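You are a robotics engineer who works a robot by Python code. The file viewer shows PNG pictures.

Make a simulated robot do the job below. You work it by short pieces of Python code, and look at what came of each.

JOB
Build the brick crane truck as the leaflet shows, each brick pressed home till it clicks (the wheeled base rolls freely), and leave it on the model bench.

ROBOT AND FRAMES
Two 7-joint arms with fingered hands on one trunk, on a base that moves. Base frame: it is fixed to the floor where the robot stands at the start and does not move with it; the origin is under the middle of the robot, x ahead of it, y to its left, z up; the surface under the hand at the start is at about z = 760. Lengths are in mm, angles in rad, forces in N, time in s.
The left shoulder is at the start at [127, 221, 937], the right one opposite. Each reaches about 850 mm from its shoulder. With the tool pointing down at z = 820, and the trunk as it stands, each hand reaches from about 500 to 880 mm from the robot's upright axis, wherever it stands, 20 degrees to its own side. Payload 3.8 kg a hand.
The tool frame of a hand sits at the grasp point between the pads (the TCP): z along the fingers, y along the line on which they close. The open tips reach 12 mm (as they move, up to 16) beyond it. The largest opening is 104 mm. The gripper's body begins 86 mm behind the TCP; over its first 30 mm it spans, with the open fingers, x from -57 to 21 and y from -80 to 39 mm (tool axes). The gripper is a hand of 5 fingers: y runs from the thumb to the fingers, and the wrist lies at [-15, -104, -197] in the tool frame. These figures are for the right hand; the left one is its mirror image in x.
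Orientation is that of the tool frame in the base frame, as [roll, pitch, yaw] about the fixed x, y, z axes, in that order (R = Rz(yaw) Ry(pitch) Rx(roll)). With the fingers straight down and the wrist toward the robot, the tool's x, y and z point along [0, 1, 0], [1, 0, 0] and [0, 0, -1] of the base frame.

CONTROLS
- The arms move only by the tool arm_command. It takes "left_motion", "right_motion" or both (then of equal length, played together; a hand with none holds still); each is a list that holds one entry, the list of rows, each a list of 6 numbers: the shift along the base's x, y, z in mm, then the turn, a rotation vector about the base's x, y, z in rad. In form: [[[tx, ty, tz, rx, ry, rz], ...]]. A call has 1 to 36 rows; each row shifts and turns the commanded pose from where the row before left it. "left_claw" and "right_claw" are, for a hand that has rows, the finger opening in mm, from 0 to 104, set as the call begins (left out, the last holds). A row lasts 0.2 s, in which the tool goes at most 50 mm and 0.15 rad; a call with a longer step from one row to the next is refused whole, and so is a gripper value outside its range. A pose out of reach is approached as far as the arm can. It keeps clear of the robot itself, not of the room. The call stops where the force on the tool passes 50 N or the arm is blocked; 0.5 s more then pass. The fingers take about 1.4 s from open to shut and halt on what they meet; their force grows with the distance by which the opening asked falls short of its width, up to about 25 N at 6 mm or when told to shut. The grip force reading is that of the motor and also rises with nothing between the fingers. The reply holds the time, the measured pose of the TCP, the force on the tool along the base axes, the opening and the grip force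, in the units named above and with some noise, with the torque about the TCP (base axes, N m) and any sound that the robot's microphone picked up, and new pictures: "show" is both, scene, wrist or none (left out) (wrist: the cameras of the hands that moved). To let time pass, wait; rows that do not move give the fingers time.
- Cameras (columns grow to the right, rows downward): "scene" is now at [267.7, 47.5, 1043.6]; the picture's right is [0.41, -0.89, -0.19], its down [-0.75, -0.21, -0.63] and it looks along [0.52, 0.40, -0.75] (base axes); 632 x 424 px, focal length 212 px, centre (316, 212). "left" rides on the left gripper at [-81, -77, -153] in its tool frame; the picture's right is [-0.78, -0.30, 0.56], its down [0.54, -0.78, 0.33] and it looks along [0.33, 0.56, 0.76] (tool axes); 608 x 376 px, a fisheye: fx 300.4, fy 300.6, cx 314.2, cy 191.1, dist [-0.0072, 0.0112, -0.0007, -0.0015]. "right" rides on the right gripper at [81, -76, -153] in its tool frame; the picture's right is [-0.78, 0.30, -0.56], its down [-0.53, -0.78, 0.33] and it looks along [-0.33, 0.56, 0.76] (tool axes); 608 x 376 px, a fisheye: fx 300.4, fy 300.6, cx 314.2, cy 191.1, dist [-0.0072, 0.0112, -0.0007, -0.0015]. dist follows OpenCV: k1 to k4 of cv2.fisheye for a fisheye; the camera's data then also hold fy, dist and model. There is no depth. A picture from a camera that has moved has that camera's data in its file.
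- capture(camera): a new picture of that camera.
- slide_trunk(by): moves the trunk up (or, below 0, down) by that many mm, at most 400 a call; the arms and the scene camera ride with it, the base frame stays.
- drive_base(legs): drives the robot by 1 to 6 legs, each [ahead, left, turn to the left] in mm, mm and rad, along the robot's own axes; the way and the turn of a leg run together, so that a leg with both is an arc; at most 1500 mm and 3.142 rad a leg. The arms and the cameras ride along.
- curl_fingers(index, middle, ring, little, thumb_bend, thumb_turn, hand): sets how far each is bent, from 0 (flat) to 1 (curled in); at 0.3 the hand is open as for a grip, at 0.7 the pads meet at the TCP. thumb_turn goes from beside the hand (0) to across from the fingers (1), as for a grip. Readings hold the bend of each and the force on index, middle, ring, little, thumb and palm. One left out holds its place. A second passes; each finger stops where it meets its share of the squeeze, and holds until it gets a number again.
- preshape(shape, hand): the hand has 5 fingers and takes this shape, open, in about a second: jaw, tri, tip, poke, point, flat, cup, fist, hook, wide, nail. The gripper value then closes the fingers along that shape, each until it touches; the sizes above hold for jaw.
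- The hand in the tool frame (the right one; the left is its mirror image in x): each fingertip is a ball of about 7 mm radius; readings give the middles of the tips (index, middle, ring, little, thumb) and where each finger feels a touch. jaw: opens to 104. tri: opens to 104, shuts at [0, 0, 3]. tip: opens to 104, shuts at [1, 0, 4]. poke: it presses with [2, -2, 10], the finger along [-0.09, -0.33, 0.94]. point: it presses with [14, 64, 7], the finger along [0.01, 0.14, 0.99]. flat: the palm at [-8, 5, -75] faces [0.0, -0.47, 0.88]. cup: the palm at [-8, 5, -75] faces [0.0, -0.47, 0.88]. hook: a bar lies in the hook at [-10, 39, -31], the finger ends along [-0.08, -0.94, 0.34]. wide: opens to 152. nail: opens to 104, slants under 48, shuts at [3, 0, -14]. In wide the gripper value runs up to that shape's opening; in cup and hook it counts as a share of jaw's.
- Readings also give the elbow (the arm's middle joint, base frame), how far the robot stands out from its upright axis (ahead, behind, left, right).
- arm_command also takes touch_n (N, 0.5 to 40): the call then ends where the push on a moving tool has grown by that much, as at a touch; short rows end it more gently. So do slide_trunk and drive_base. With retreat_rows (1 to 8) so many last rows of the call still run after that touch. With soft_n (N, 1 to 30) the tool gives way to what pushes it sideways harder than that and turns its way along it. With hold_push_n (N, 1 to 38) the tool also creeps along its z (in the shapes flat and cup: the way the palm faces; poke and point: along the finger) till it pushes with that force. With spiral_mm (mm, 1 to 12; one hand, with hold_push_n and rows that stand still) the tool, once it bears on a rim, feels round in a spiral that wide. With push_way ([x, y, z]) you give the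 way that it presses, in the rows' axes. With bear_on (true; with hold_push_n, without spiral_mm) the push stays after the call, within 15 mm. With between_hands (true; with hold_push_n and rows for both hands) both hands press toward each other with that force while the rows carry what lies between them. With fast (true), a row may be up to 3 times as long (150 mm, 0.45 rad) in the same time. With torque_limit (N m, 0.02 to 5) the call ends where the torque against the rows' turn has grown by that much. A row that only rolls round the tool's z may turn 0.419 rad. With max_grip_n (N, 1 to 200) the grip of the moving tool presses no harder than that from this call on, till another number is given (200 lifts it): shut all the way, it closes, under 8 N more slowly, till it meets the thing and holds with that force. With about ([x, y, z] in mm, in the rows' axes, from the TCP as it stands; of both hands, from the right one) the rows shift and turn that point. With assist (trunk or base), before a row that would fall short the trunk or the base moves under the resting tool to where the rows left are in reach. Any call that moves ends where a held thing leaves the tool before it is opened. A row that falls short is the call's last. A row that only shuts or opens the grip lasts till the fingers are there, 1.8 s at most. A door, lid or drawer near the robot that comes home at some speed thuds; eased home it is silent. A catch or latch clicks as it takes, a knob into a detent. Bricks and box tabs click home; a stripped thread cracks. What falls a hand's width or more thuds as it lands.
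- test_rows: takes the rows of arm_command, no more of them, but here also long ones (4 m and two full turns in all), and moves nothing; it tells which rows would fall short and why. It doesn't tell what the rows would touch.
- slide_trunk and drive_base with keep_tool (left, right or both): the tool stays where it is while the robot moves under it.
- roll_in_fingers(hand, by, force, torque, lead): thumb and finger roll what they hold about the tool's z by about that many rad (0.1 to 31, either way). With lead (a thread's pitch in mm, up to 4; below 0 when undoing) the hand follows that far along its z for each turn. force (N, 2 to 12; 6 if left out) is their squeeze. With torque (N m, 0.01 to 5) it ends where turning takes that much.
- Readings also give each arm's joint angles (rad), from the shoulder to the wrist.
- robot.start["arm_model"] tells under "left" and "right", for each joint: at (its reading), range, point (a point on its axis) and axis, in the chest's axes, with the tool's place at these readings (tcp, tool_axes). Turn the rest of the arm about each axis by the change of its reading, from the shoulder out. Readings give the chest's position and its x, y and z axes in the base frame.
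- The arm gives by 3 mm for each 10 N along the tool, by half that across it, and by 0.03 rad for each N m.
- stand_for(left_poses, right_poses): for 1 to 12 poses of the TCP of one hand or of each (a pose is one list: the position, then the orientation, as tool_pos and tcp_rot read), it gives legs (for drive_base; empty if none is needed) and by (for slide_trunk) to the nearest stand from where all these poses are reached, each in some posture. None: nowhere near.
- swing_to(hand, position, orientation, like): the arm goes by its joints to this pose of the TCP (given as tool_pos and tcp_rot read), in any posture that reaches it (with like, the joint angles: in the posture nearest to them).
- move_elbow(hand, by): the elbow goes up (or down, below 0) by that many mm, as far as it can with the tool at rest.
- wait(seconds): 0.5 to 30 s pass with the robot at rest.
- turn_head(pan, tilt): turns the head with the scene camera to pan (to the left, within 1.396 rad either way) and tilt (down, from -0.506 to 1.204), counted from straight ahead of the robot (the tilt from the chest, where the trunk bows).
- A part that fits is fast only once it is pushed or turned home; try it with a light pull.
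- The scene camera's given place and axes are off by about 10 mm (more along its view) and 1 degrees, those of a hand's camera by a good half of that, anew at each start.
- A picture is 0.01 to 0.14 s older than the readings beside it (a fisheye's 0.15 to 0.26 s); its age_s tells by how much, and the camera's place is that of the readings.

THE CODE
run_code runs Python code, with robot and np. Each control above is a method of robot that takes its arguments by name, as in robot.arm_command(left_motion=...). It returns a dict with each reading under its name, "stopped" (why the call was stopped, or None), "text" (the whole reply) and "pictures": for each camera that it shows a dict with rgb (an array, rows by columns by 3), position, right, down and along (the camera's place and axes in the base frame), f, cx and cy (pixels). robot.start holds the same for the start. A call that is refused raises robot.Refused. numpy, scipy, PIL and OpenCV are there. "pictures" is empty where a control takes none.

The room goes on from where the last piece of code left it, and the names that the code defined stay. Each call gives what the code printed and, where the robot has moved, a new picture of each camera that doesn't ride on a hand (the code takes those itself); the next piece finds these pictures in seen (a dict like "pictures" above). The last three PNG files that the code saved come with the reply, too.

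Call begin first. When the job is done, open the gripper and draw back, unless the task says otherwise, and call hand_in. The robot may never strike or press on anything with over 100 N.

Request:
begin()

```text
The code runs in /workdir/runs/start0.
clock: 0.0
left_tool_pos: [413.1, 457.7, 1073.9]
left_tcp_rot: [3.141, 0.001, 1.57]
left_wrist_force: [0.6, 0.2, 0.4]
left_moment: [-0.01, 0.0, -0.01]
left_opening: 103.8
left_grip_force: 0.0
left_shape: jaw
left_bend: [0.3, 0.3, 0.3, 0.3, 0.3, 0.97]
left_finger forces: [0.0, 0.0, 0.0, 0.1, 0.0, 0.0]
left_fingertips: [[-5.2, 57.6, 3.2], [10.8, 58.7, 3.8], [28.3, 60.1, -0.1], [42.9, 57.2, -19.3], [0.0, -58.7, 1.4]]
left_joint angles: [0.674, 1.688, 0.77, 1.689, 1.731, -1.92, 0.213]
left_elbow: [134.3, 511.2, 996.8]
right_tool_pos: [559.1, 7.0, 992.0]
right_tcp_rot: [-3.141, 0.001, 1.571]
right_wrist_force: [0.2, -0.4, 0.4]
right_moment: [0.0, -0.01, 0.01]
right_opening: 103.5
right_grip_force: 0.0
right_shape: jaw
right_bend: [0.3, 0.3, 0.3, 0.3, 0.3, 0.97]
right_finger forces: [0.1, 0.0, 0.0, 0.1, 0.1, 0.0]
right_fingertips: [[6.3, 58.3, 3.4], [-10.1, 58.6, 3.8], [-27.5, 58.9, -0.1], [-42.9, 56.1, -18.9], [-0.1, -58.0, 1.8]]
right_joint angles: [2.241, 0.305, -1.084, 1.646, -1.953, 1.932, -1.967]
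right_elbow: [397.3, -282.9, 1016.4]
trunk travel left (down, up): [-50.0, 406.0]
robot x, y, heading: [-1.0, -4.1, -0.001]
stands out: [635.0, 316.0, 568.0, 356.0]
chest position: [90.0, 1.0, 952.5]
chest axes: [[0.9097, -0.0001, -0.4153], [0.0, 1.0, -0.0001], [0.4153, 0.0001, 0.9097]]
head pan, tilt: [0.469, 0.485]
at 0 s; pictures: scene
```

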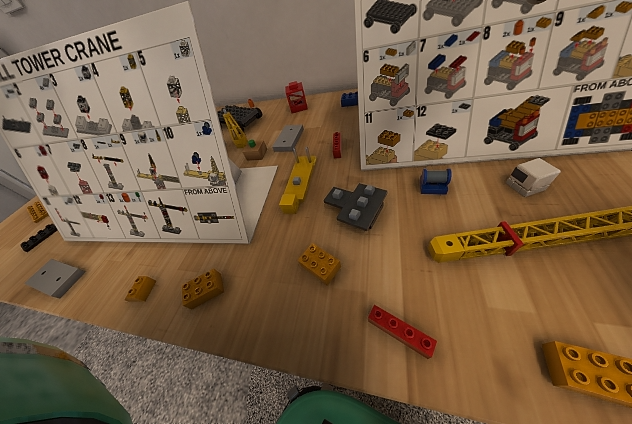

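```python
import numpy as np, cv2, json, os
from PIL import Image
print(robot.start.keys())
print(json.dumps(robot.start['arm_model'],default=str)[:3000])
def save(p,name,scale=2):
    im=Image.fromarray(p['rgb'])
    if scale!=1: im=im.resize((int(im.width*scale),int(im.height*scale)),Image.LANCZOS)
    im.save(name)
r=robot.turn_head(pan=0,tilt=0.3)
p=r['pictures']['scene']; print({k:v for k,v in p.items() if k!='rgb'})
save(p,'a.png')
r=robot.turn_head(pan=-0.6,tilt=0.45)
p=r['pictures']['scene']; save(p,'b.png')
print(r['text'])
```

```text
dict_keys(['stopped', 'text', 'clock', 'left_tool_pos', 'left_tcp_rot', 'left_wrist_force', 'left_moment', 'left_opening', 'left_grip_force', 'left_shape', 'left_bend', 'left_finger forces', 'left_fingertips', 'left_joint angles', 'left_elbow', 'right_tool_pos', 'right_tcp_rot', 'right_wrist_force', 'right_moment', 'right_opening', 'right_grip_force', 'right_shape', 'right_bend', 'right_finger forces', 'right_fingertips', 'right_joint angles', 'right_elbow', 'trunk travel left (down, up)', 'robot x, y, heading', 'stands out', 'chest position', 'chest axes', 'head pan, tilt', 'pictures', 'arm_model'])
{"left": {"at": [0.6737, 1.68808, 0.76986, 1.69, 1.73102, -1.91951, 0.2131], "range": [[-1.15192, 2.96706], [-0.40143, 2.56563], [-2.56563, 2.56563], [0.03491, 2.51327], [-2.86234, 2.86234], [-2.00713, 2.00713], [-3.00197, 3.00197]], "point": [[39.6, 152.0, 0.2], [39.6, 221.0, 0.2], [33.2, 308.0, 8.2], [22.1, 508.6, 56.1], [34.8, 516.6, 164.1], [65.4, 472.1, 380.5], [113.7, 472.1, 354.3]], "axis": [[0.0001, -1.0, -0.0001], [0.7813, 0.0, 0.6242], [0.0731, -0.9931, -0.0915], [0.9889, 0.0841, -0.1226], [-0.1372, 0.1992, -0.9703], [-0.1014, -0.9773, -0.1862], [-0.8791, 0.0004, 0.4766]], "slides": [false, false, false, false, false, false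, false], "tcp": [242.3, 457.1, 244.5], "tool_axes": [[0.0006, 1.0, 0.0003], [0.9097, -0.0007, 0.4153], [0.4153, 0.0, -0.9097]]}, "right": {"at": [2.24118, 0.30491, -1.08437, 1.64515, -1.9532, 1.93121, -1.96716], "range": [[-1.15192, 2.96706], [-0.40143, 2.56563], [-2.56563, 2.56563], [0.03491, 2.51327], [-2.86234, 2.86234], [-2.00713, 2.00713], [-3.00197, 3.00197]], "point": [[39.6, -152.2, 0.1], [39.6, -221.2, 0.1], [105.1, -247.5, 52.0], [255.4, -283.9, 188.9], [262.7, -200.4, 258.6], [232.0, -7.9, 366.9], [280.3, -7.9, 340.7]], "axis": [[0.0001, -1.0, -0.0001], [0.6215, 0.0001, -0.7834], [0.7473, -0.3002, 0.5928], [-0.6594, -0.446, 0.6053], [-0.1379, 0.8631, 0.4858], [-0.4396, 0.3861, -0.8109], [0.8791, 0.0001, -0.4766]], "slides": [false, false, false, false, false, false, false], "tcp": [408.9, 7.2, 230.9], "tool_axes": [[0.0, 1.0, 0.0002], [0.9097, -0.0001, 0.4153], [0.4153, 0.0002, -0.9097]]}}
{'position': array([2.8900e+02, 2.0000e-01, 1.0556e+03]), 'right': array([ 4.e-04, -1.e+00, -1.e-04]), 'down': array([-6.654e-01, -2.000e-04, -7.464e-01]), 'along': array([ 7.464e-01,  3.000e-04, -6.654e-01]), 'f': 212.3, 'cx': 316.0, 'cy': 212.0, 'age_s': 0.019}
clock: 2.7
left_tool_pos: [413.1, 457.8, 1073.8]
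left_tcp_rot: [3.141, 0.001, 1.57]
left_wrist_force: [-0.3, -0.5, -0.3]
left_moment: [-0.06, 0.02, 0.02]
left_opening: 103.8
left_grip_force: 0.0
left_shape: jaw
left_bend: [0.3, 0.3, 0.3, 0.3, 0.3, 0.97]
left_finger forces: [0.0, 0.1, 0.1, 0.0, 0.0, 0.0]
left_fingertips: [[-5.2, 57.6, 3.2], [10.8, 58.7, 3.8], [28.3, 60.1, -0.1], [42.9, 57.2, -19.3], [0.0, -58.7, 1.4]]
left_joint angles: [0.674, 1.688, 0.77, 1.689, 1.731, -1.92, 0.213]
left_elbow: [134.3, 511.2, 996.8]
right_tool_pos: [559.1, 7.0, 992.0]
right_tcp_rot: [-3.141, 0.001, 1.571]
right_wrist_force: [-0.1, -0.3, 0.2]
right_moment: [0.01, 0.0, -0.01]
right_opening: 103.5
right_grip_force: 0.1
right_shape: jaw
right_bend: [0.3, 0.3, 0.3, 0.3, 0.3, 0.97]
right_finger forces: [0.0, 0.0, 0.0, 0.0, 0.1, 0.0]
right_fingertips: [[6.3, 58.3, 3.4], [-10.1, 58.6, 3.8], [-27.5, 58.9, -0.1], [-42.9, 56.1, -18.9], [-0.1, -58.0, 1.8]]
right_joint angles: [2.241, 0.305, -1.084, 1.646, -1.953, 1.932, -1.967]
right_elbow: [397.3, -282.9, 1016.4]
trunk travel left (down, up): [-50.0, 406.0]
robot x, y, heading: [-1.0, -4.1, -0.001]
stands out: [635.0, 316.0, 568.0, 356.0]
chest position: [90.0, 1.0, 952.5]
chest axes: [[0.9097, -0.0001, -0.4153], [0.0, 1.0, -0.0001], [0.4153, 0.0001, 0.9097]]
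head pan, tilt: [-0.6, 0.449]
at 3 s; pictures: scene, a.png, b.png
```

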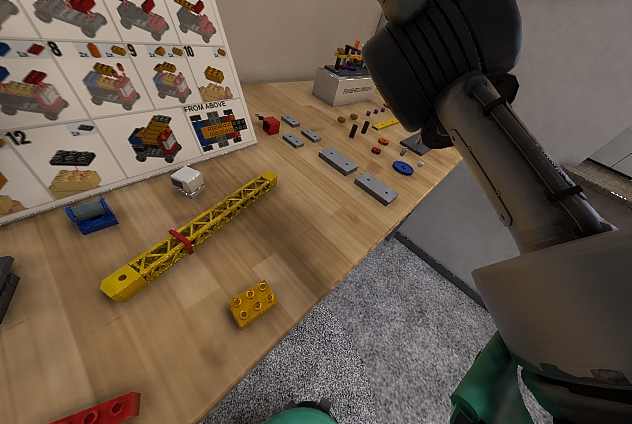

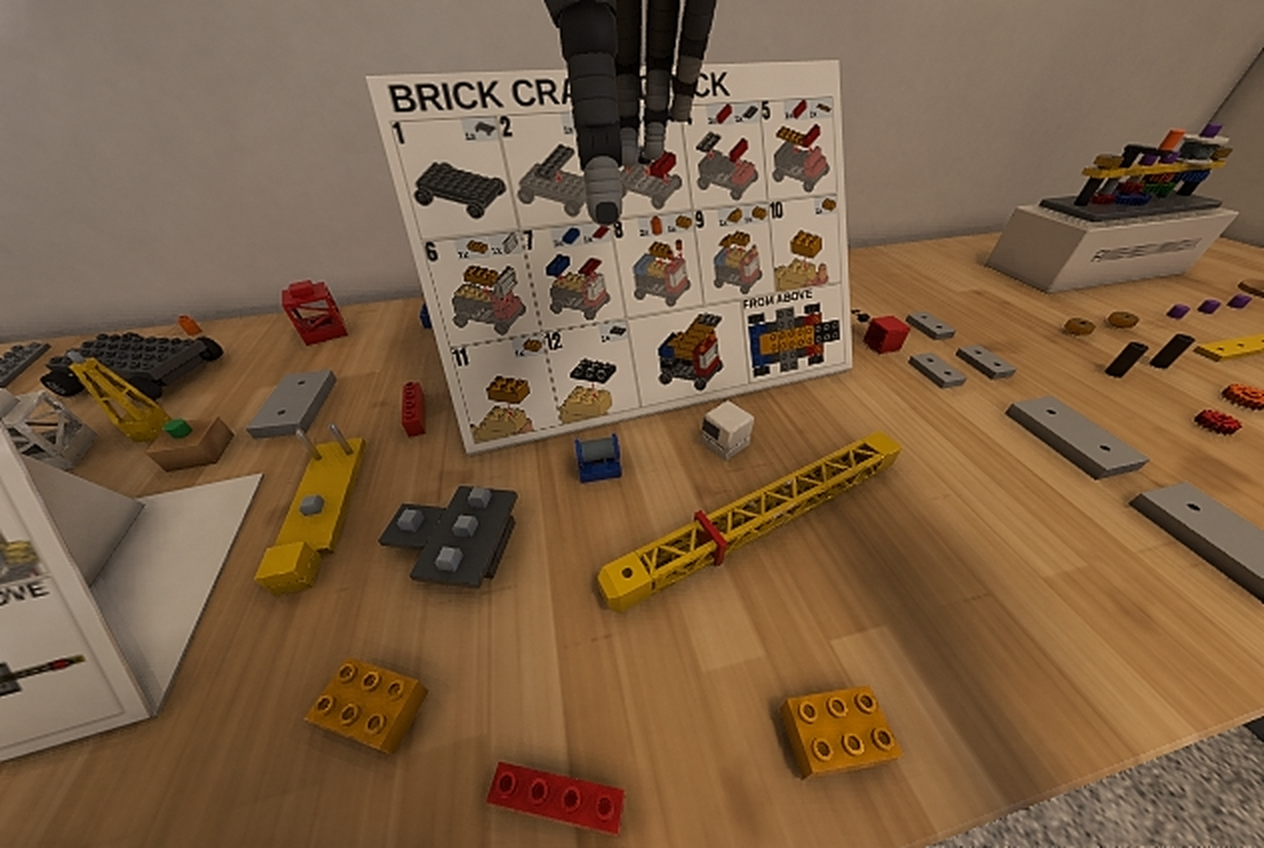

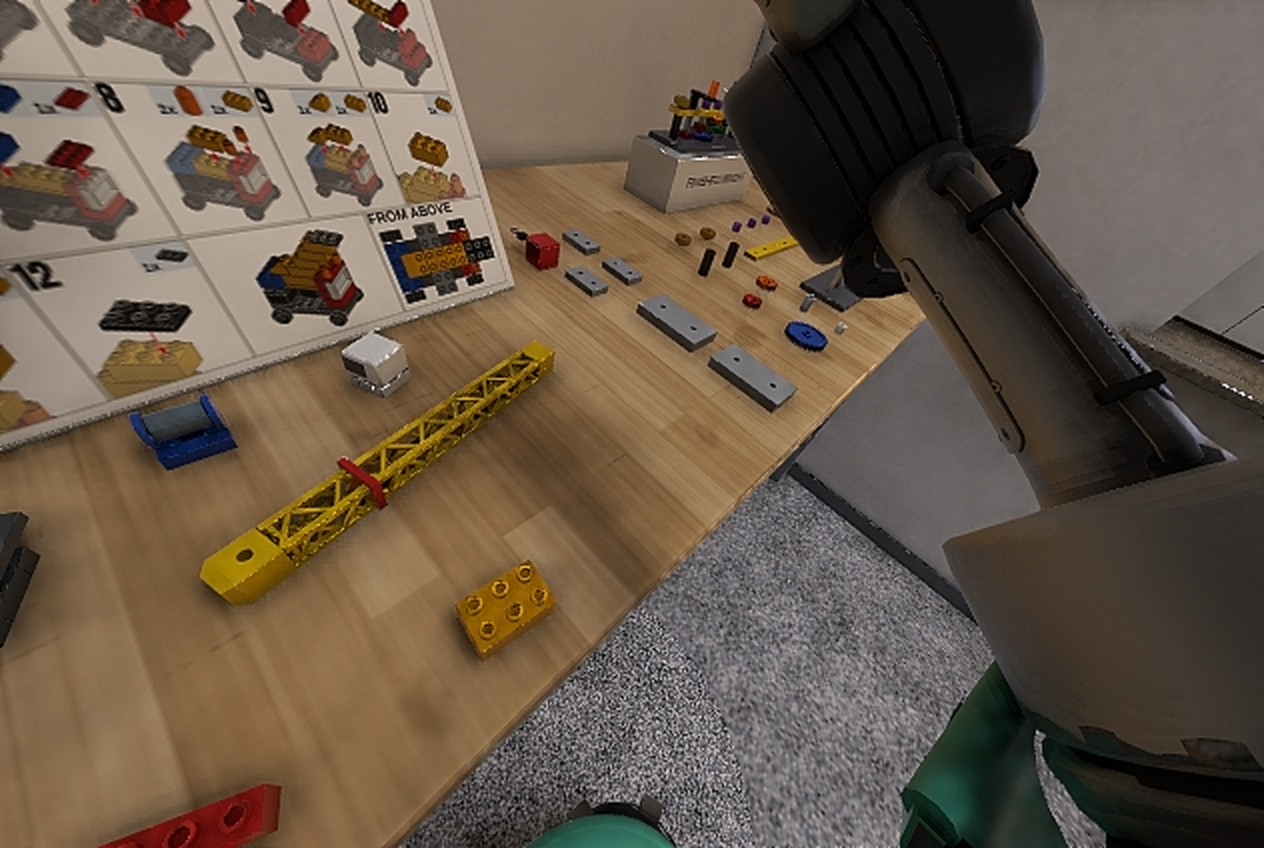

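```python
r=robot.turn_head(pan=0.9,tilt=0.3)
p=r['pictures']['scene']; save(p,'a.png')
r=robot.capture(camera='left'); print(r.keys()); p=r['pictures']['left']; save(p,'b.png'); print({k:v for k,v in p.items() if k!='rgb'})
r=robot.capture(camera='right'); p=r['pictures']['right']; save(p,'c.png')
```

```text
dict_keys(['stopped', 'text', 'taken', 'pictures'])
{'position': array([ 335.6,  376.4, 1227.3]), 'right': array([-0.2977, -0.7754, -0.5568]), 'down': array([-0.7765,  0.5361, -0.3312]), 'along': array([ 0.5553,  0.3338, -0.7617]), 'f': 300.4, 'cx': 314.2, 'cy': 191.1, 'fy': 300.6, 'dist': array([-0.0072,  0.0112, -0.0007, -0.0015]), 'model': 'fisheye', 'age_s': 0.169}
at 5 s; pictures: scene, a.png, b.png, c.png
```

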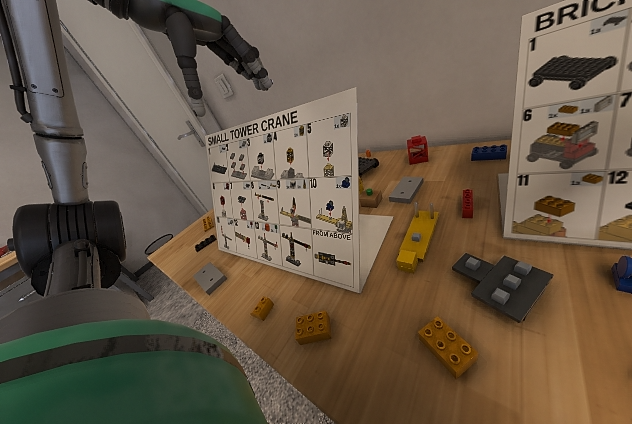

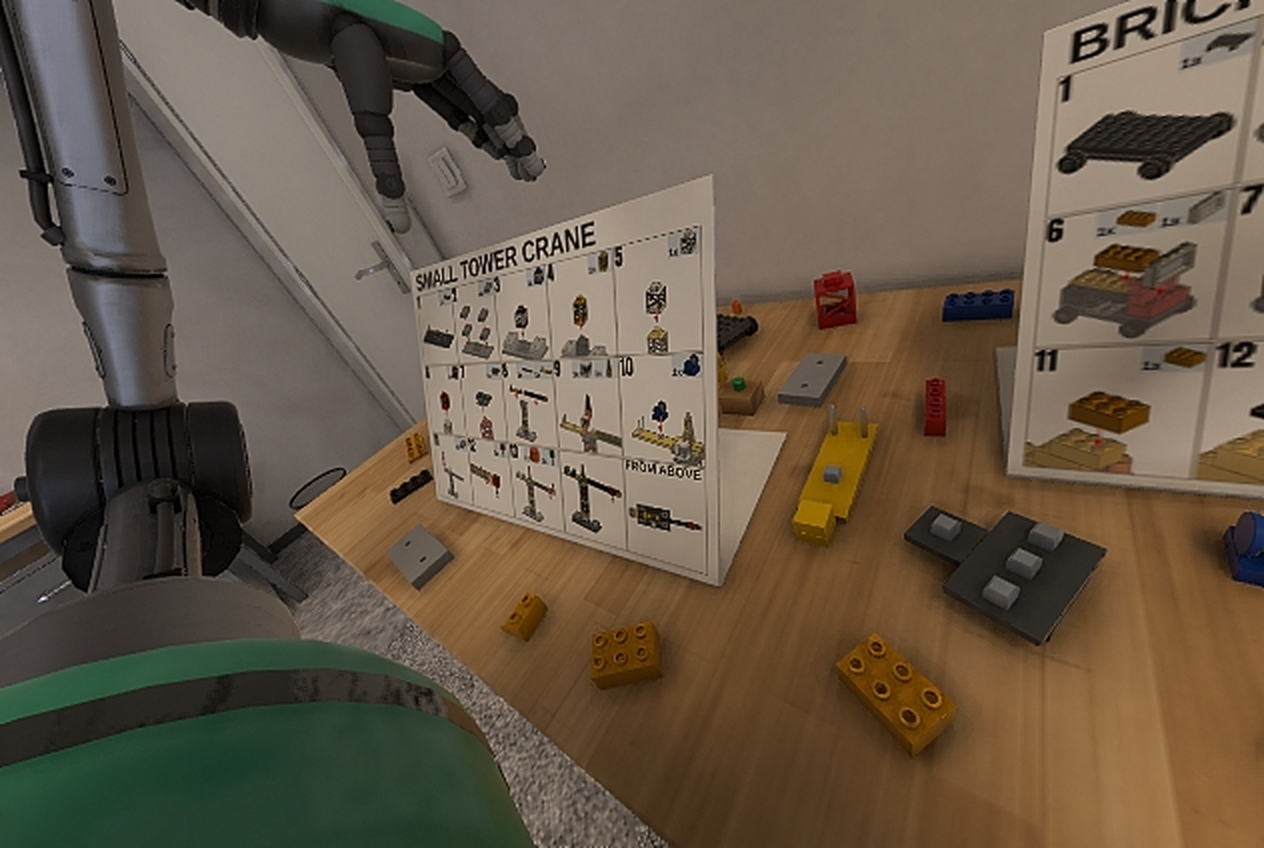

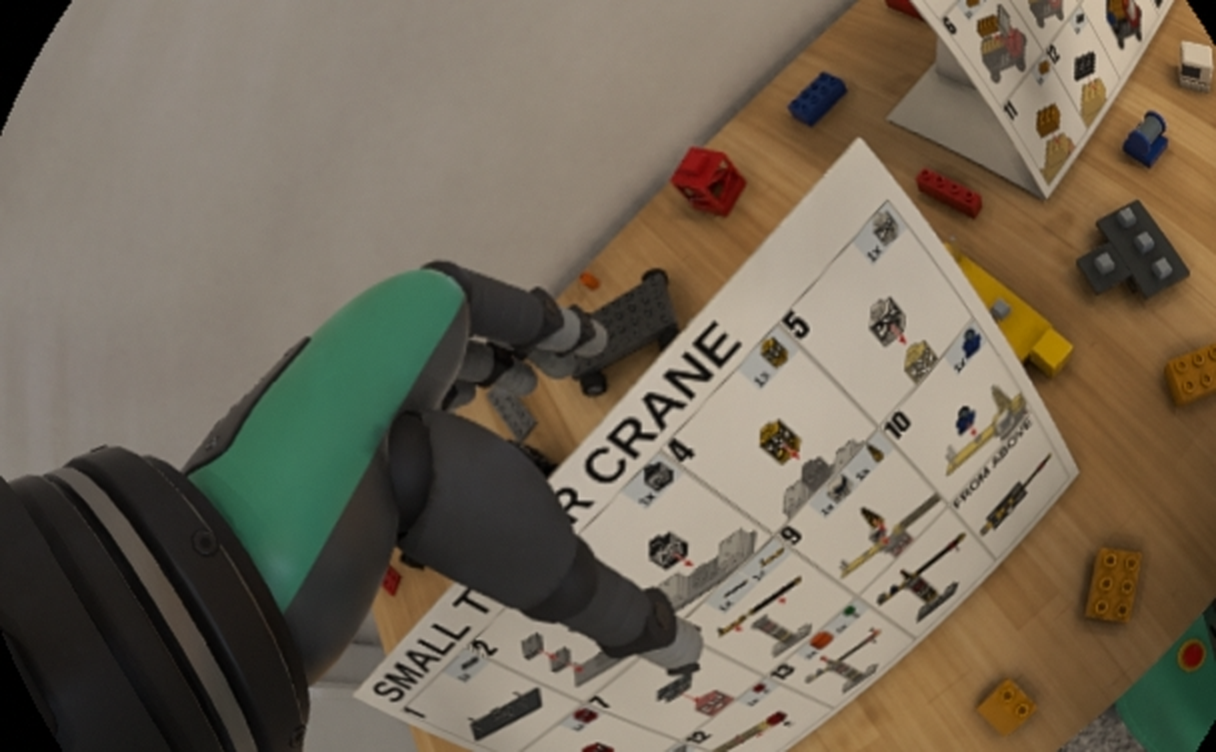

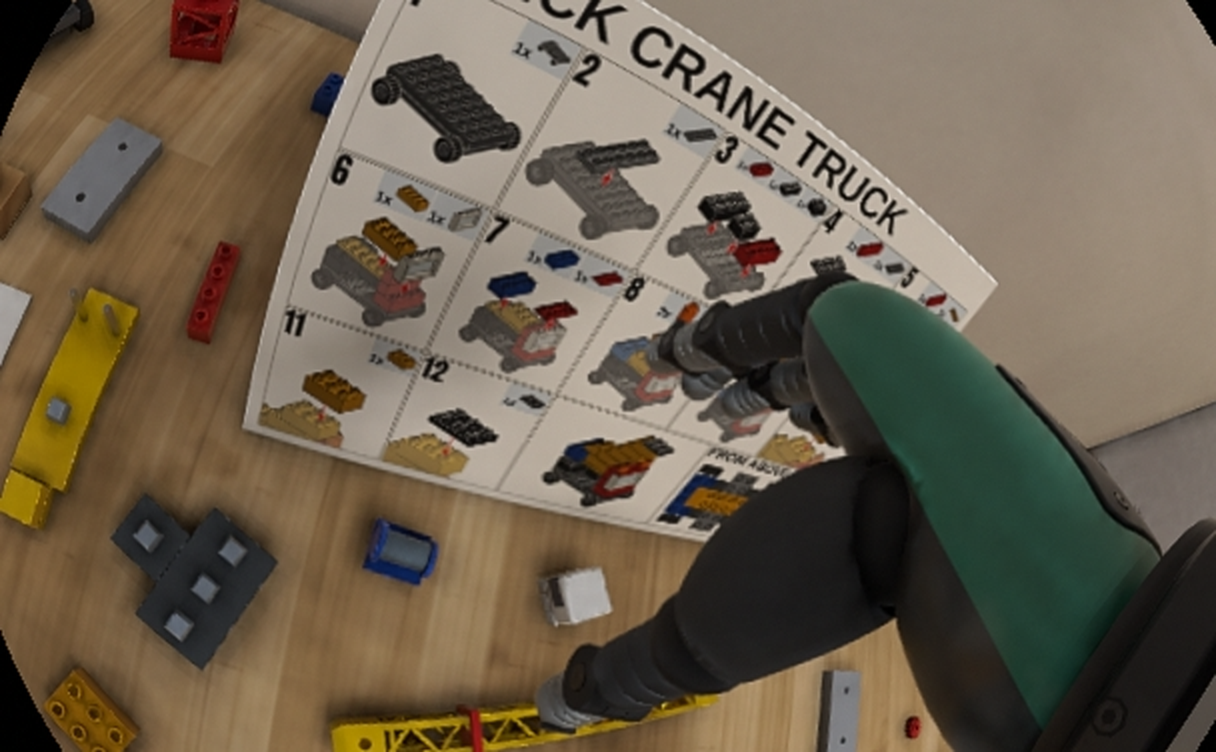

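```python
from scipy.spatial.transform import Rotation as Rot
import pickle
np.set_printoptions(precision=3,suppress=True,linewidth=160)
def camR(p): return np.stack([p['right'],p['down'],p['along']],1)  # cam->base
def ray(p,u,v):
    u=np.asarray(u,float);v=np.asarray(v,float)
    if p.get('model')=='fisheye':
        x=(u-p['cx'])/p['f']; y=(v-p['cy'])/p['fy']; td=np.hypot(x,y); k=p['dist']; t=td.copy()
        for _ in range(8):
            t=td/(1+k[0]*t**2+k[1]*t**4+k[2]*t**6+k[3]*t**8)
        s=np.sin(t)/np.maximum(td,1e-9)
        d=np.stack([x*s,y*s,np.cos(t)],-1)
    else:
        d=np.stack([(u-p['cx'])/p['f'],(v-p['cy'])/p['f'],np.ones_like(u)],-1); d/=np.linalg.norm(d,axis=-1,keepdims=True)
    return d@camR(p).T
def proj(p,X):
    c=(np.asarray(X,float)-p['position'])@camR(p)
    if p.get('model')=='fisheye':
        r=np.hypot(c[...,0],c[...,1]); t=np.arctan2(r,c[...,2]); k=p['dist']
        td=t*(1+k[0]*t**2+k[1]*t**4+k[2]*t**6+k[3]*t**8); td=np.where(t>1.4,10,td); s=td/np.maximum(r,1e-9)
        return np.stack([p['cx']+p['f']*c[...,0]*s,p['cy']+p['fy']*c[...,1]*s],-1)
    z=np.where(c[...,2]>1,c[...,2],1e-3)
    return np.stack([p['cx']+p['f']*c[...,0]/z,p['cy']+p['f']*c[...,1]/z],-1)
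def hit(p,u,v,z=760):
    d=ray(p,u,v); t=(z-p['position'][2])/d[...,2]; return p['position']+d*np.asarray(t)[...,None]
def tri(obs):
    A=np.zeros((3,3));b=np.zeros(3)
    for p,u,v in obs:
        d=ray(p,u,v);M=np.eye(3)-np.outer(d,d);A+=M;b+=M@p['position']
    X=np.linalg.solve(A,b); return X,[np.round(proj(p,X)-[u,v],1) for p,u,v in obs]
def warp(p,O,ex,ey,w,h,interp=cv2.INTER_CUBIC):
    jj,ii=np.meshgrid(np.arange(w),np.arange(h))
    X=np.asarray(O,float)+jj[...,None]*np.asarray(ex,float)+ii[...,None]*np.asarray(ey,float)
    uv=proj(p,X).astype(np.float32)
    return cv2.remap(p['rgb'],uv[...,0],uv[...,1],interp)
def ortho(p,xr,yr,z=760,s=1.0,grid=50,name=None):
    # up = +x, left = +y
    w=int((yr[1]-yr[0])*s);h=int((xr[1]-xr[0])*s)
    im=warp(p,[xr[1],yr[1],z],[0,-1/s,0],[-1/s,0,0],w,h).copy()
    if grid:
        for x in np.arange(np.ceil(xr[0]/grid)*grid,xr[1],grid):
            i=int(round((xr[1]-x)*s)); cv2.line(im,(0,i),(8,i),(0,255,255),1); cv2.putText(im,str(int(x)),(10,i+4),0,0.4,(0,255,255),1)
            for y in np.arange(np.ceil(yr[0]/grid)*grid,yr[1],grid):
                cv2.circle(im,(int(round((yr[1]-y)*s)),i),1,(0,255,255),-1)
        for y in np.arange(np.ceil(yr[0]/grid)*grid,yr[1],grid):
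            j=int(round((yr[1]-y)*s)); cv2.line(im,(j,0),(j,8),(0,255,255),1); cv2.putText(im,str(int(y)),(j-12,20),0,0.4,(0,255,255),1)
    if name: Image.fromarray(im).save(name)
    return im
def cap(c): return robot.capture(camera=c)['pictures'][c]
S={}
def upd(r):
    S.update({k:v for k,v in r.items() if k not in('pictures','text')}); return r
r=upd(robot.slide_trunk(by=300)); print(r['text'])
P={}
for nm,pan,tilt in [('s1',0.8,0.6),('s2',0.0,0.6),('s3',-0.7,0.6)]:
    r=upd(robot.turn_head(pan=pan,tilt=tilt)); P[nm]=r['pictures']['scene']; save(P[nm],nm+'.png')
```

```text
clock: 8.9
left_tool_pos: [413.2, 457.2, 1372.2]
left_tcp_rot: [3.141, 0.001, 1.569]
left_wrist_force: [0.3, -0.1, 0.9]
left_moment: [0.0, 0.02, 0.0]
left_opening: 103.8
left_grip_force: 0.0
left_shape: jaw
left_bend: [0.3, 0.3, 0.3, 0.3, 0.3, 0.97]
left_finger forces: [0.1, 0.1, 0.1, 0.0, 0.0, 0.1]
left_fingertips: [[-5.2, 57.6, 3.2], [10.8, 58.7, 3.8], [28.3, 60.1, -0.1], [42.9, 57.2, -19.3], [0.0, -58.7, 1.4]]
left_joint angles: [0.171, 1.939, 0.419, 1.559, 1.895, -1.461, 0.134]
left_elbow: [30.6, 489.6, 1395.9]
right_tool_pos: [560.3, 7.3, 1291.3]
right_tcp_rot: [-3.142, -0.003, 1.571]
right_wrist_force: [0.7, 0.0, -0.5]
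right_moment: [0.03, 0.01, 0.07]
right_opening: 103.5
right_grip_force: 0.1
right_shape: jaw
right_bend: [0.3, 0.3, 0.3, 0.3, 0.3, 0.97]
right_finger forces: [0.0, 0.1, 0.0, 0.0, 0.0, 0.0]
right_fingertips: [[6.3, 58.3, 3.4], [-10.1, 58.6, 3.8], [-27.5, 58.9, -0.1], [-42.9, 56.1, -18.9], [-0.1, -58.0, 1.8]]
right_joint angles: [1.957, 0.272, -1.422, 1.304, -1.859, 1.559, -2.126]
right_elbow: [287.2, -271.4, 1380.4]
trunk travel left (down, up): [-350.0, 106.0]
robot x, y, heading: [-1.0, -4.1, -0.001]
stands out: [636.0, 316.0, 555.0, 342.0]
chest position: [-19.7, 0.7, 1277.3]
chest axes: [[0.9994, 0.0, -0.0334], [0.0, 1.0, -0.0002], [0.0334, 0.0002, 0.9994]]
head pan, tilt: [0.901, 0.3]
at 13 s; pictures: scene, s1.png, s2.png, s3.png
```

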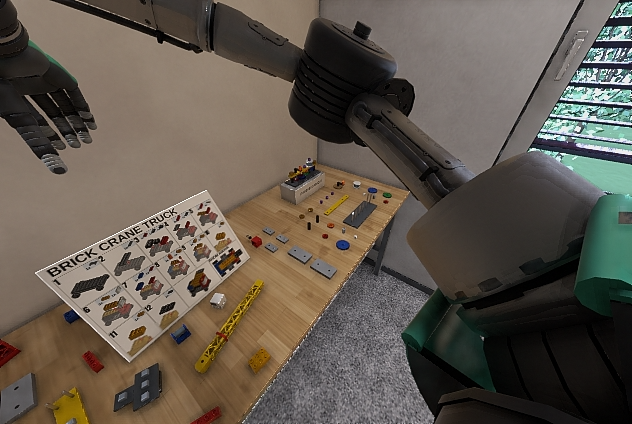

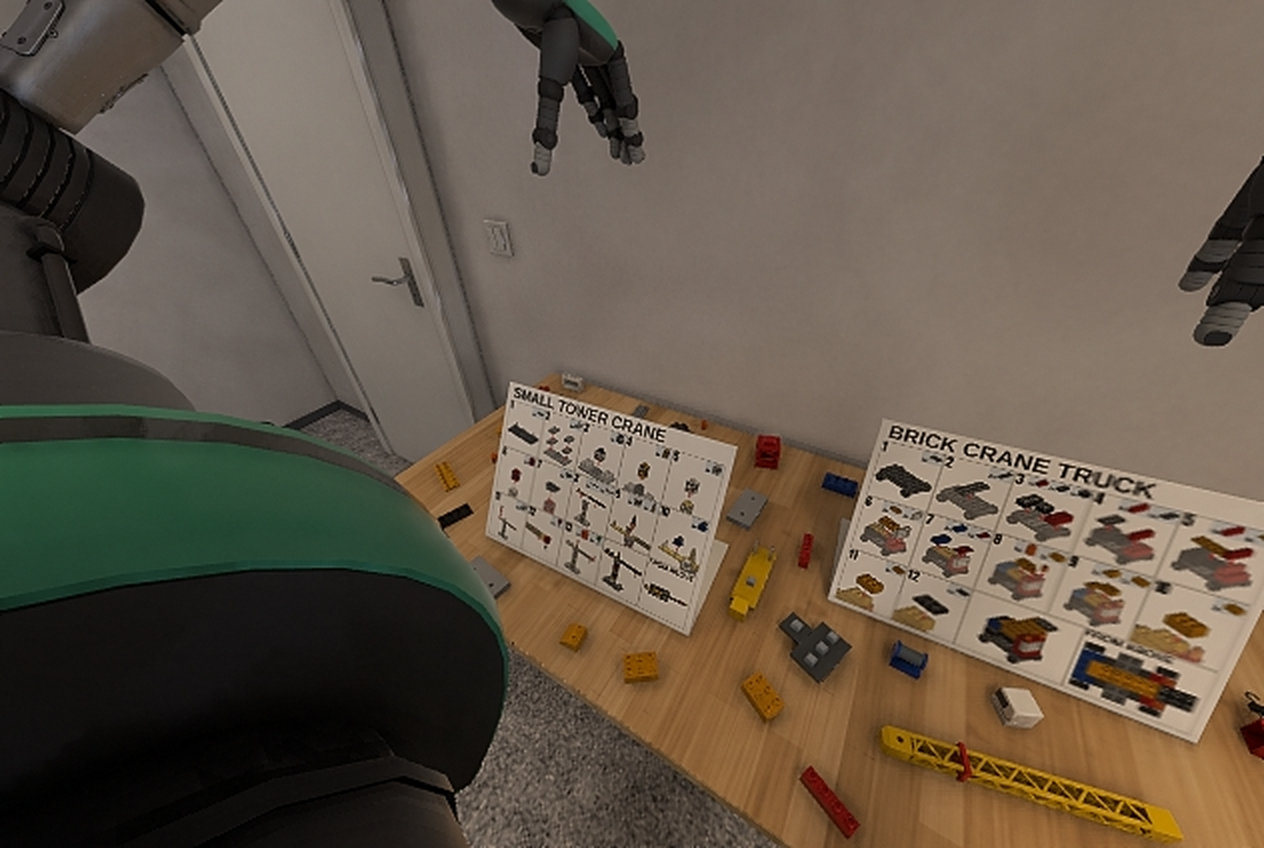

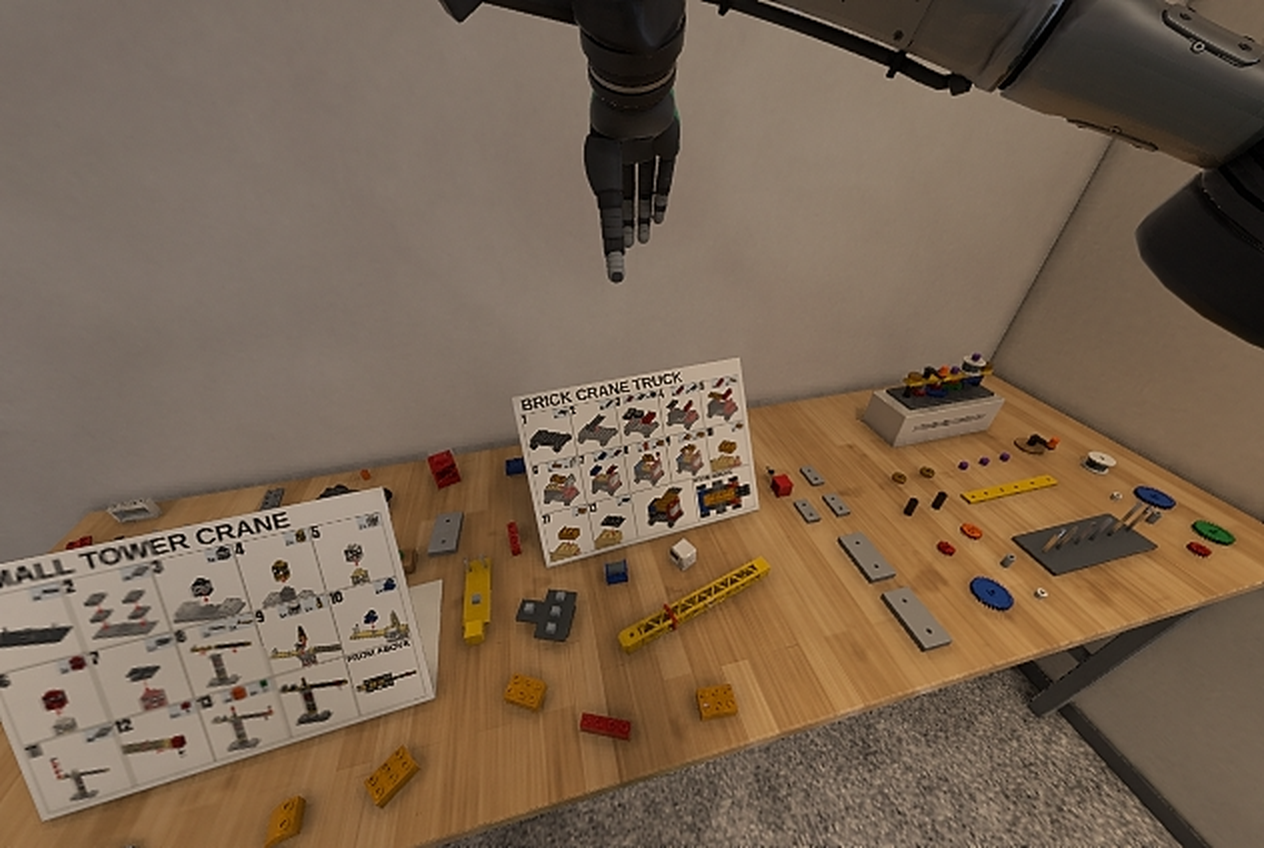

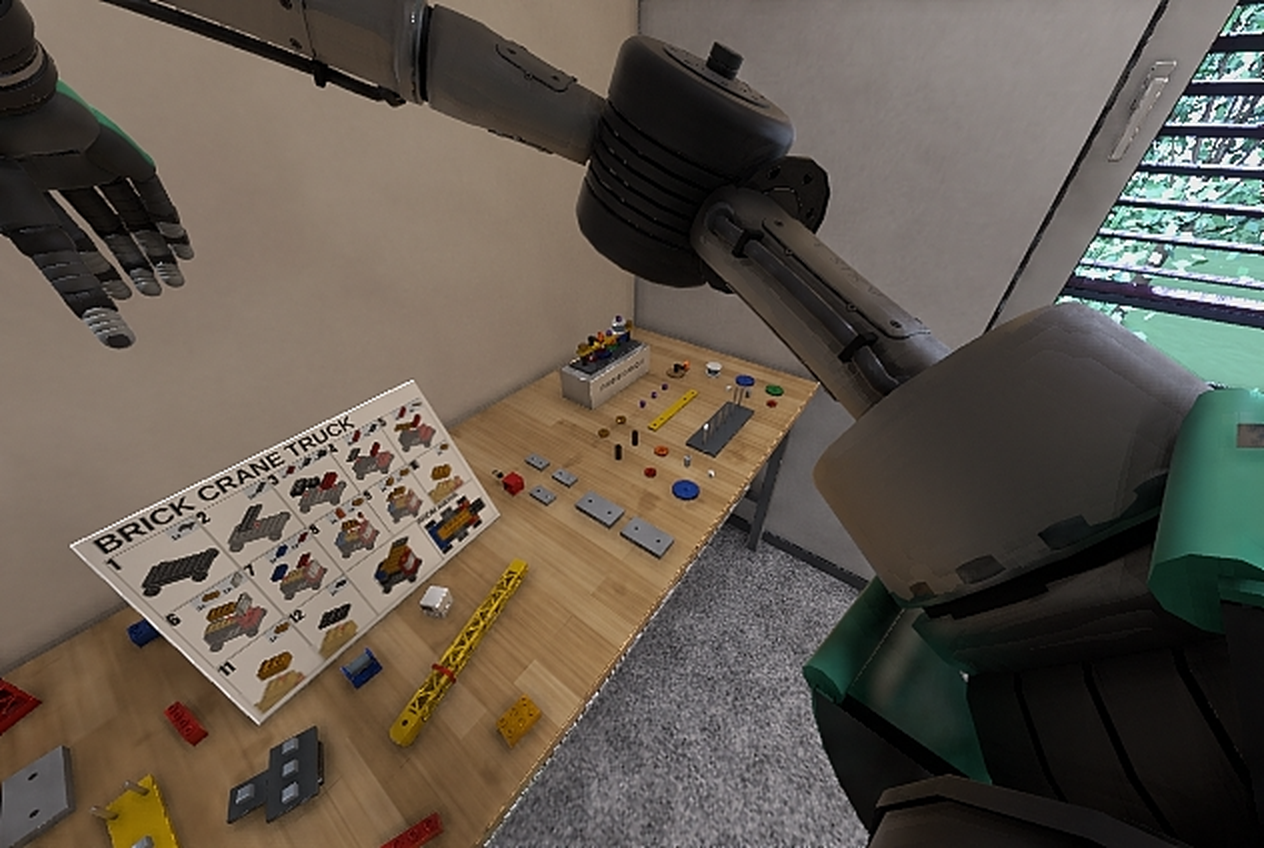

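```python
ortho(P['s2'],(100,1150),(-900,900),s=0.8,grid=100,name='a.png')
ortho(P['s1'],(100,1150),(-200,1100),s=0.9,grid=100,name='b.png')
pl=cap('left'); save(pl,'c.png')
# leaflet corners
for a,b in [((513,397),(882,421)),((546,566),(829,599)),((759,512),(1195,742))]:
    print(tri([(P['s2'],a[0]/2,a[1]/2),(P['s1'],b[0]/2,b[1]/2)]))
print(hit(P['s2'],546/2,566/2),hit(P['s2'],759/2,512/2))
print(hit(P['s2'],460/2,847/2),hit(P['s2'],1263/2,582/2))
```

```text
(array([ 665.234,  182.684, 1066.873]), [array([-0.3, -0.6]), array([-0. ,  0.7])])
(array([516.661, 134.193, 853.826]), [array([-0.5, -1. ]), array([0. , 1.3])])
(array([ 634.098, -222.782,  848.537]), [array([-0.9, -1.5]), array([0.9, 3.2])])
[579.345 154.072 760.   ] [ 706.914 -259.347  760.   ]
[217.599 190.605 760.   ] [  546.327 -1095.004   760.   ]
at 13 s; pictures: a.png, b.png, c.png
```

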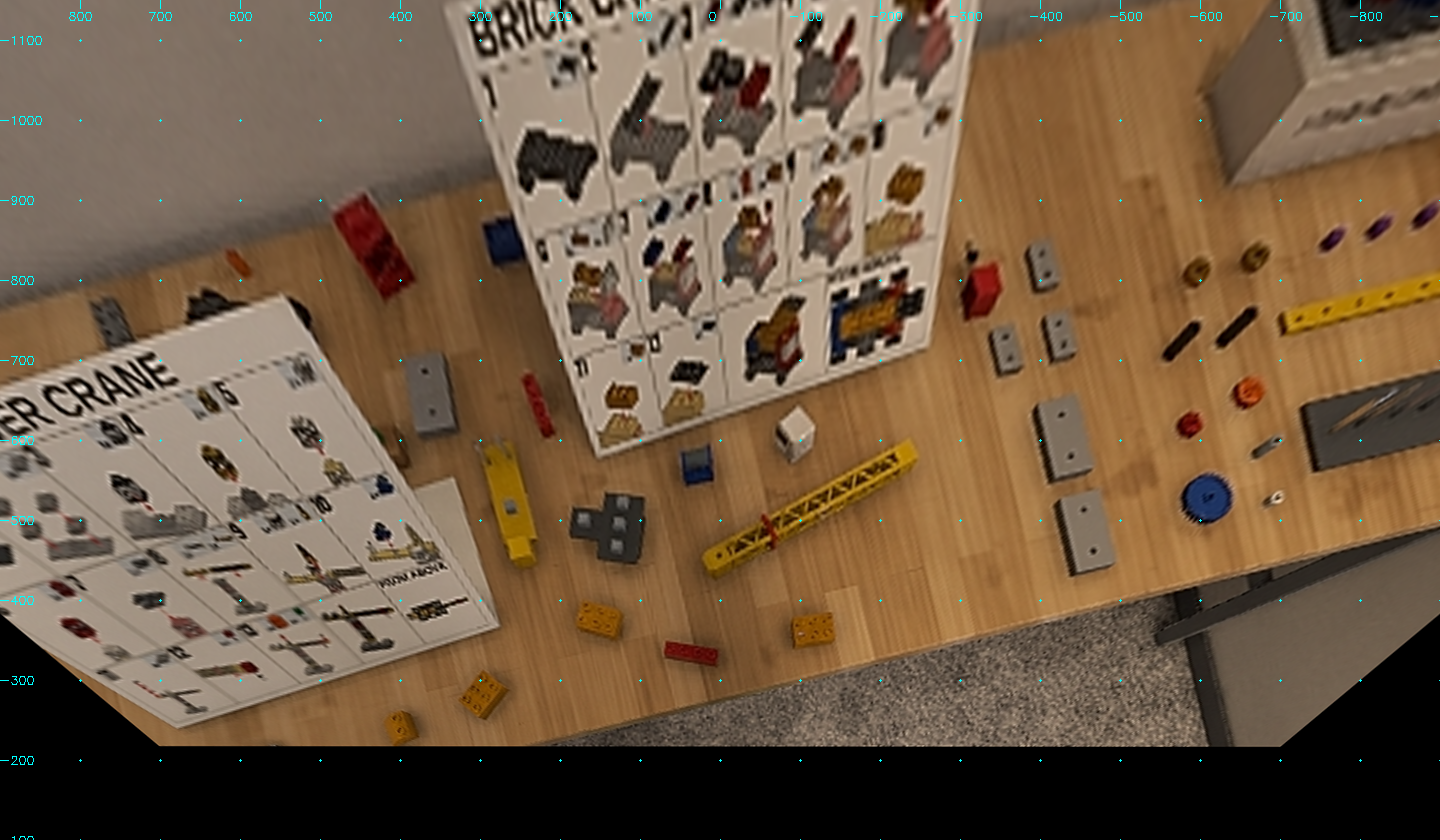

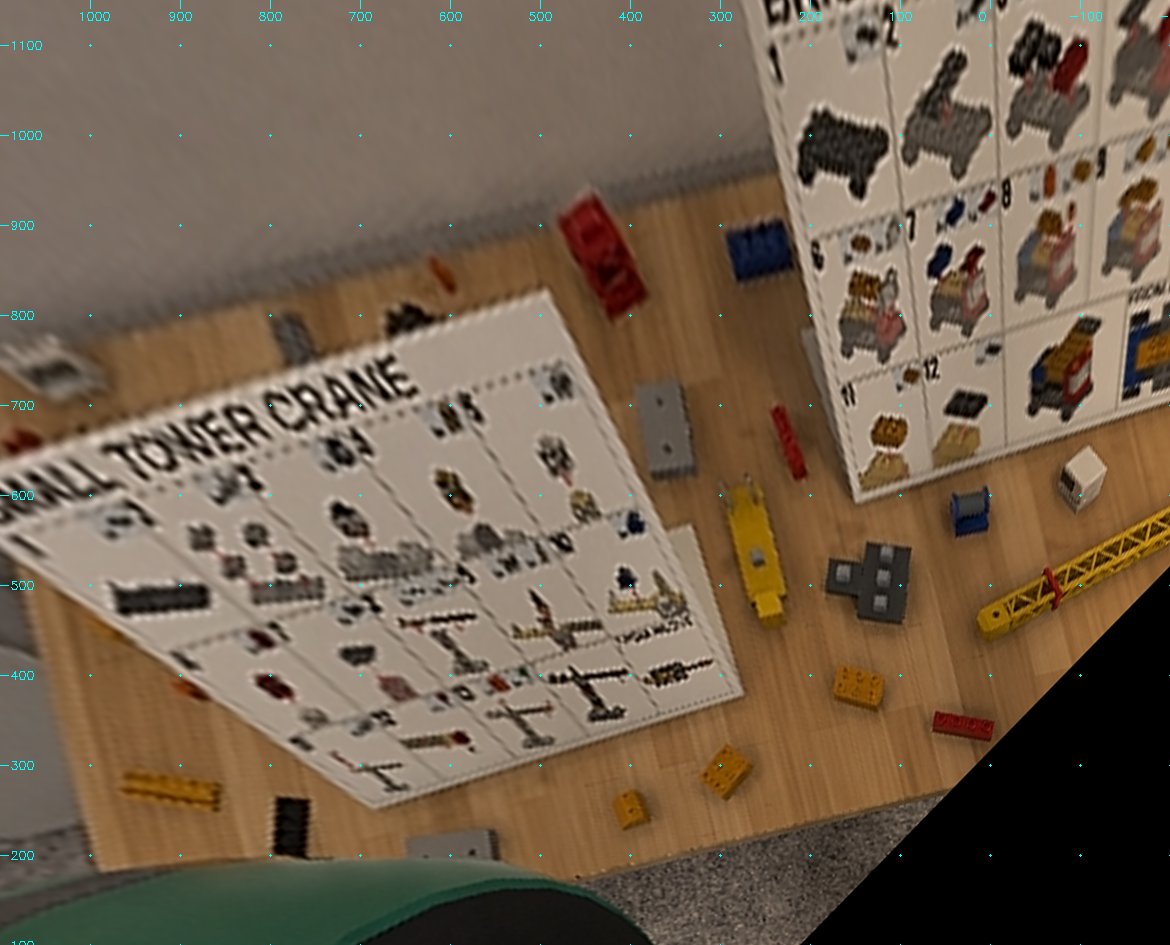

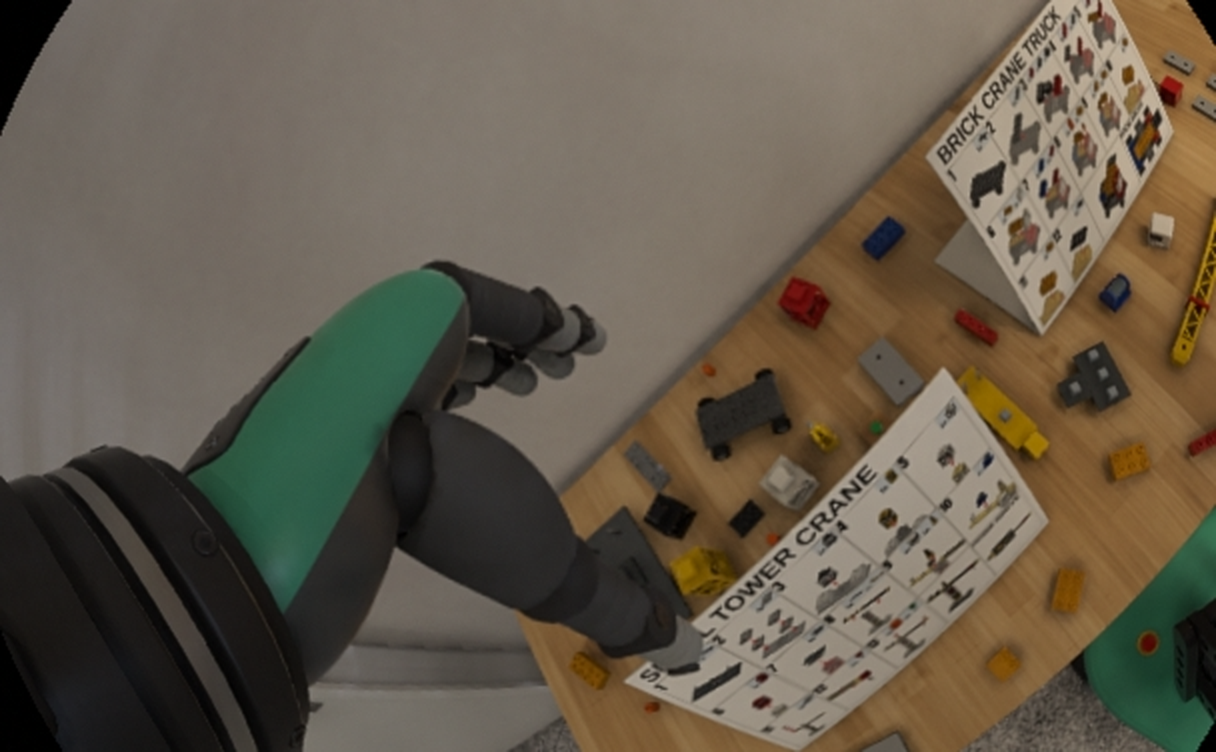

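```python
import time
def pose(h): return np.array(S[h+'_tool_pos'],float),Rot.from_euler('xyz',S[h+'_tcp_rot']).as_matrix()
def rpy(R): return Rot.from_matrix(R).as_euler('xyz').tolist()
def Rz(a): return Rot.from_euler('z',a).as_matrix()
RD=np.array([[0,1,0],[1,0,0],[0,0,-1.]]).T
def down(yaw): return Rz(yaw)@RD   # yaw = direction of tool y (thumb->fingers)
def rows_to(h,pos=None,R=None,step=40,rstep=0.12,frm=None):
    p0,R0=frm or pose(h)
    d=np.zeros(3) if pos is None else np.array(pos,float)-p0
    w=np.zeros(3) if R is None else Rot.from_matrix(R@R0.T).as_rotvec()
    n=max(1,int(np.ceil(max(np.linalg.norm(d)/step,np.linalg.norm(w)/rstep))))
    return [list(map(float,np.r_[d,w]/n))]*n
def brief(h,r=None):
    print(h,'pos',S[h+'_tool_pos'],'rpy',S[h+'_tcp_rot'],'F',S[h+'_wrist_force'],'open',S[h+'_opening'],'grip',S[h+'_grip_force'],'t',S['clock'],('STOP: '+str(r['stopped'])) if r and r['stopped'] else '', extra(r) if r else '')
KEYS=set(robot.start.keys())
def extra(r):
    return [l for l in r['text'].split('\n') if l.split(':')[0] not in KEYS]
def cmd(h,rows,claw=None,quiet=False,**k):
    a={h+'_motion':[rows]}
    if claw is not None: a[h+'_claw']=claw
    r=upd(robot.arm_command(**a,**k))
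    if not quiet or r['stopped']: brief(h,r)
    return r
def test(h,pos=None,R=None):
    r=robot.test_rows(**{h+'_motion':[rows_to(h,pos,R)[:36]]}); return r
P['l0']=pl
P['st']=robot.start['pictures']['scene']
print(tri([(P['s2'],513/2,397/2),(P['s1'],882/2,421/2),(pl,926/2,156/2)]))
print(tri([(P['s2'],546/2,566/2),(P['s1'],829/2,599/2),(pl,1043/2,333/2),(P['st'],363,170)]))
print(tri([(P['s2'],759/2,512/2),(P['s1'],1195/2,742/2),(pl,1174/2,131/2),(P['s3'],500/2,515/2)]))
print('tower top',tri([(P['s2'],384/2,487/2),(P['s1'],739/2,446/2),(pl,945/2,367/2),(P['st'],189,2)]))
print('tower top L',tri([(P['s1'],510/2,382/2),(pl,625/2,682/2)]))
print('tower bot R',tri([(P['s2'],436/2,698/2),(P['s1'],688/2,634/2),(pl,1048/2,520/2),(P['st'],248,243)]))
print(robot.test_rows(right_motion=[[[0,-100,-200,0,0,0]]]))
```

```text
(array([ 716.423,  196.513, 1034.944]), [array([ 0.7, -0.8]), array([-1.6,  0.4]), array([ 0.4, -0.4])])
(array([579.459, 148.335, 770.459]), [array([ 1.3, -1.8]), array([-1.6,  0.5]), array([0.4, 0.7]), array([-0.4, -0.1])])
(array([ 698.614, -250.868,  775.112]), [array([-0.9, -1. ]), array([-5.1,  1.9]), array([ 0.8, -0.8]), array([ 0.6, -1.8])])
tower top (array([ 512.291,  316.376, 1037.258]), [array([ 0.5, -3.8]), array([-2. ,  0.2]), array([2.7, 3.2]), array([5.4, 2.5])])
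tower top L (array([ 399.014,  718.537, 1029.269]), [array([3. , 0.2]), array([-1.5,  5. ])])
tower bot R (array([373.63 , 274.353, 764.537]), [array([-0.1, -3.6]), array([-1.4,  0.7]), array([1.7, 3.4]), array([ 4.7, -1.5])])
{'stopped': None, 'text': 'every row is in reach\nright fingertips at the last pose, as now bent (base frame): [[617.0, -87.0, 1090.0], [618.0, -104.0, 1089.0], [618.0, -121.0, 1093.0], [616.0, -136.0, 1112.0], [500.0, -93.0, 1091.0]]', 'every row is in reach': '', 'right fingertips at the last pose, as now bent (base frame)': [[617.0, -87.0, 1090.0], [618.0, -104.0, 1089.0], [618.0, -121.0, 1093.0], [616.0, -136.0, 1112.0], [500.0, -93.0, 1091.0]], 'pictures': {}}
at 13 s; pictures: scene
```

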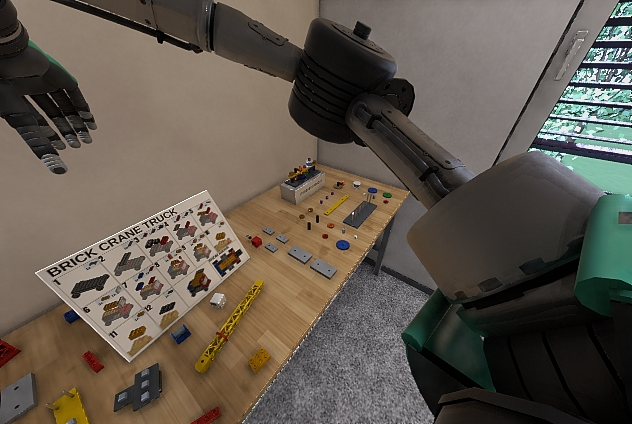

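```python
LBL=np.array([579,150,765.]); Lex=np.array([0.29,-0.957,0]); Lex/=np.linalg.norm(Lex)
Leu=np.array([716,196,1035.])-LBL; Leu-=Lex*(Leu@Lex); print(np.linalg.norm(Leu)); Leu/=np.linalg.norm(Leu)
Ln=np.cross(Leu,Lex); print(Ln)
CAMT={'right':np.array([81,-76,-153.]),'left':np.array([-81,-77,-153.])}
def Ry(a): return Rot.from_euler('y',a).as_matrix()
def Rx(a): return Rot.from_euler('x',a).as_matrix()
def ori(yaw,pitch=0,roll=0): return Rz(yaw)@Ry(-pitch)@Rx(roll)@RD  # pitch>0: fingers swing forward
Rl=ori(0.29-0.4,0.55)
print(Rl, Rl.T@Ln)
def leafpose(u,v,d,R=Rl):
    c=LBL+u*Lex+v*Leu-d*Ln
    return c-R@CAMT['right']
r=upd(robot.slide_trunk(by=-200)); brief('right',r); brief('left')
for u in (50,210,370):
  for v in (60,140,220):
    pp=leafpose(u,v,190); t=test('right',pp,Rl); print(u,v,pp,(LBL-pp)@Ln,t['text'].split('\n')[0])
```

```text
306.2132880795143
[ 0.844  0.256 -0.472]
[[ 0.11   0.847  0.52 ]
 [ 0.994 -0.094 -0.057]
 [ 0.     0.523 -0.853]] [0.347 0.445 0.826]
right pos [555.6, 8.2, 1094.4] rpy [-3.141, 0.004, 1.568] F [0.1, 0.2, -0.1] open 103.5 grip 0.1 t 16.2  []
left pos [411.6, 458.2, 1176.7] rpy [3.141, 0.003, 1.57] F [-0.1, -0.1, -0.1] open 103.8 grip 0.0 t 16.2  
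50 60 [595.254 -34.63  816.823] 57.94296569838126 every row is in reach
50 140 [631.371 -23.685 887.362] 57.942965698381265 every row is in reach
50 220 [667.488 -12.741 957.901] 57.94296569838125 every row is in reach
210 60 [ 641.655 -187.754  816.823] 57.942965698381286 right hand would fall short: row 9 (row 9: joint 3, 5 at its end (1 is at the shoulder); short by 18.0 mm and 0.035 rad; another posture of the arm reaches the last pose; with assist the robot looks for a place from which the rows are in reach)
210 140 [ 677.772 -176.809  887.362] 57.94296569838129 every row is in reach
210 220 [ 713.889 -165.865  957.901] 57.94296569838128 every row is in reach
370 60 [ 688.056 -340.878  816.823] 57.942965698381315 right hand would fall short: row 12 (row 12: joint 5 at its end (1 is at the shoulder); short by 35.0 mm and 0.052 rad; another posture of the arm reaches the last pose; with assist the robot looks for a place from which the rows are in reach)
370 140 [ 724.173 -329.933  887.362] 57.942965698381315 every row is in reach
370 220 [ 760.291 -318.989  957.901] 57.94296569838133 every row is in reach
at 16 s; pictures: scene
```

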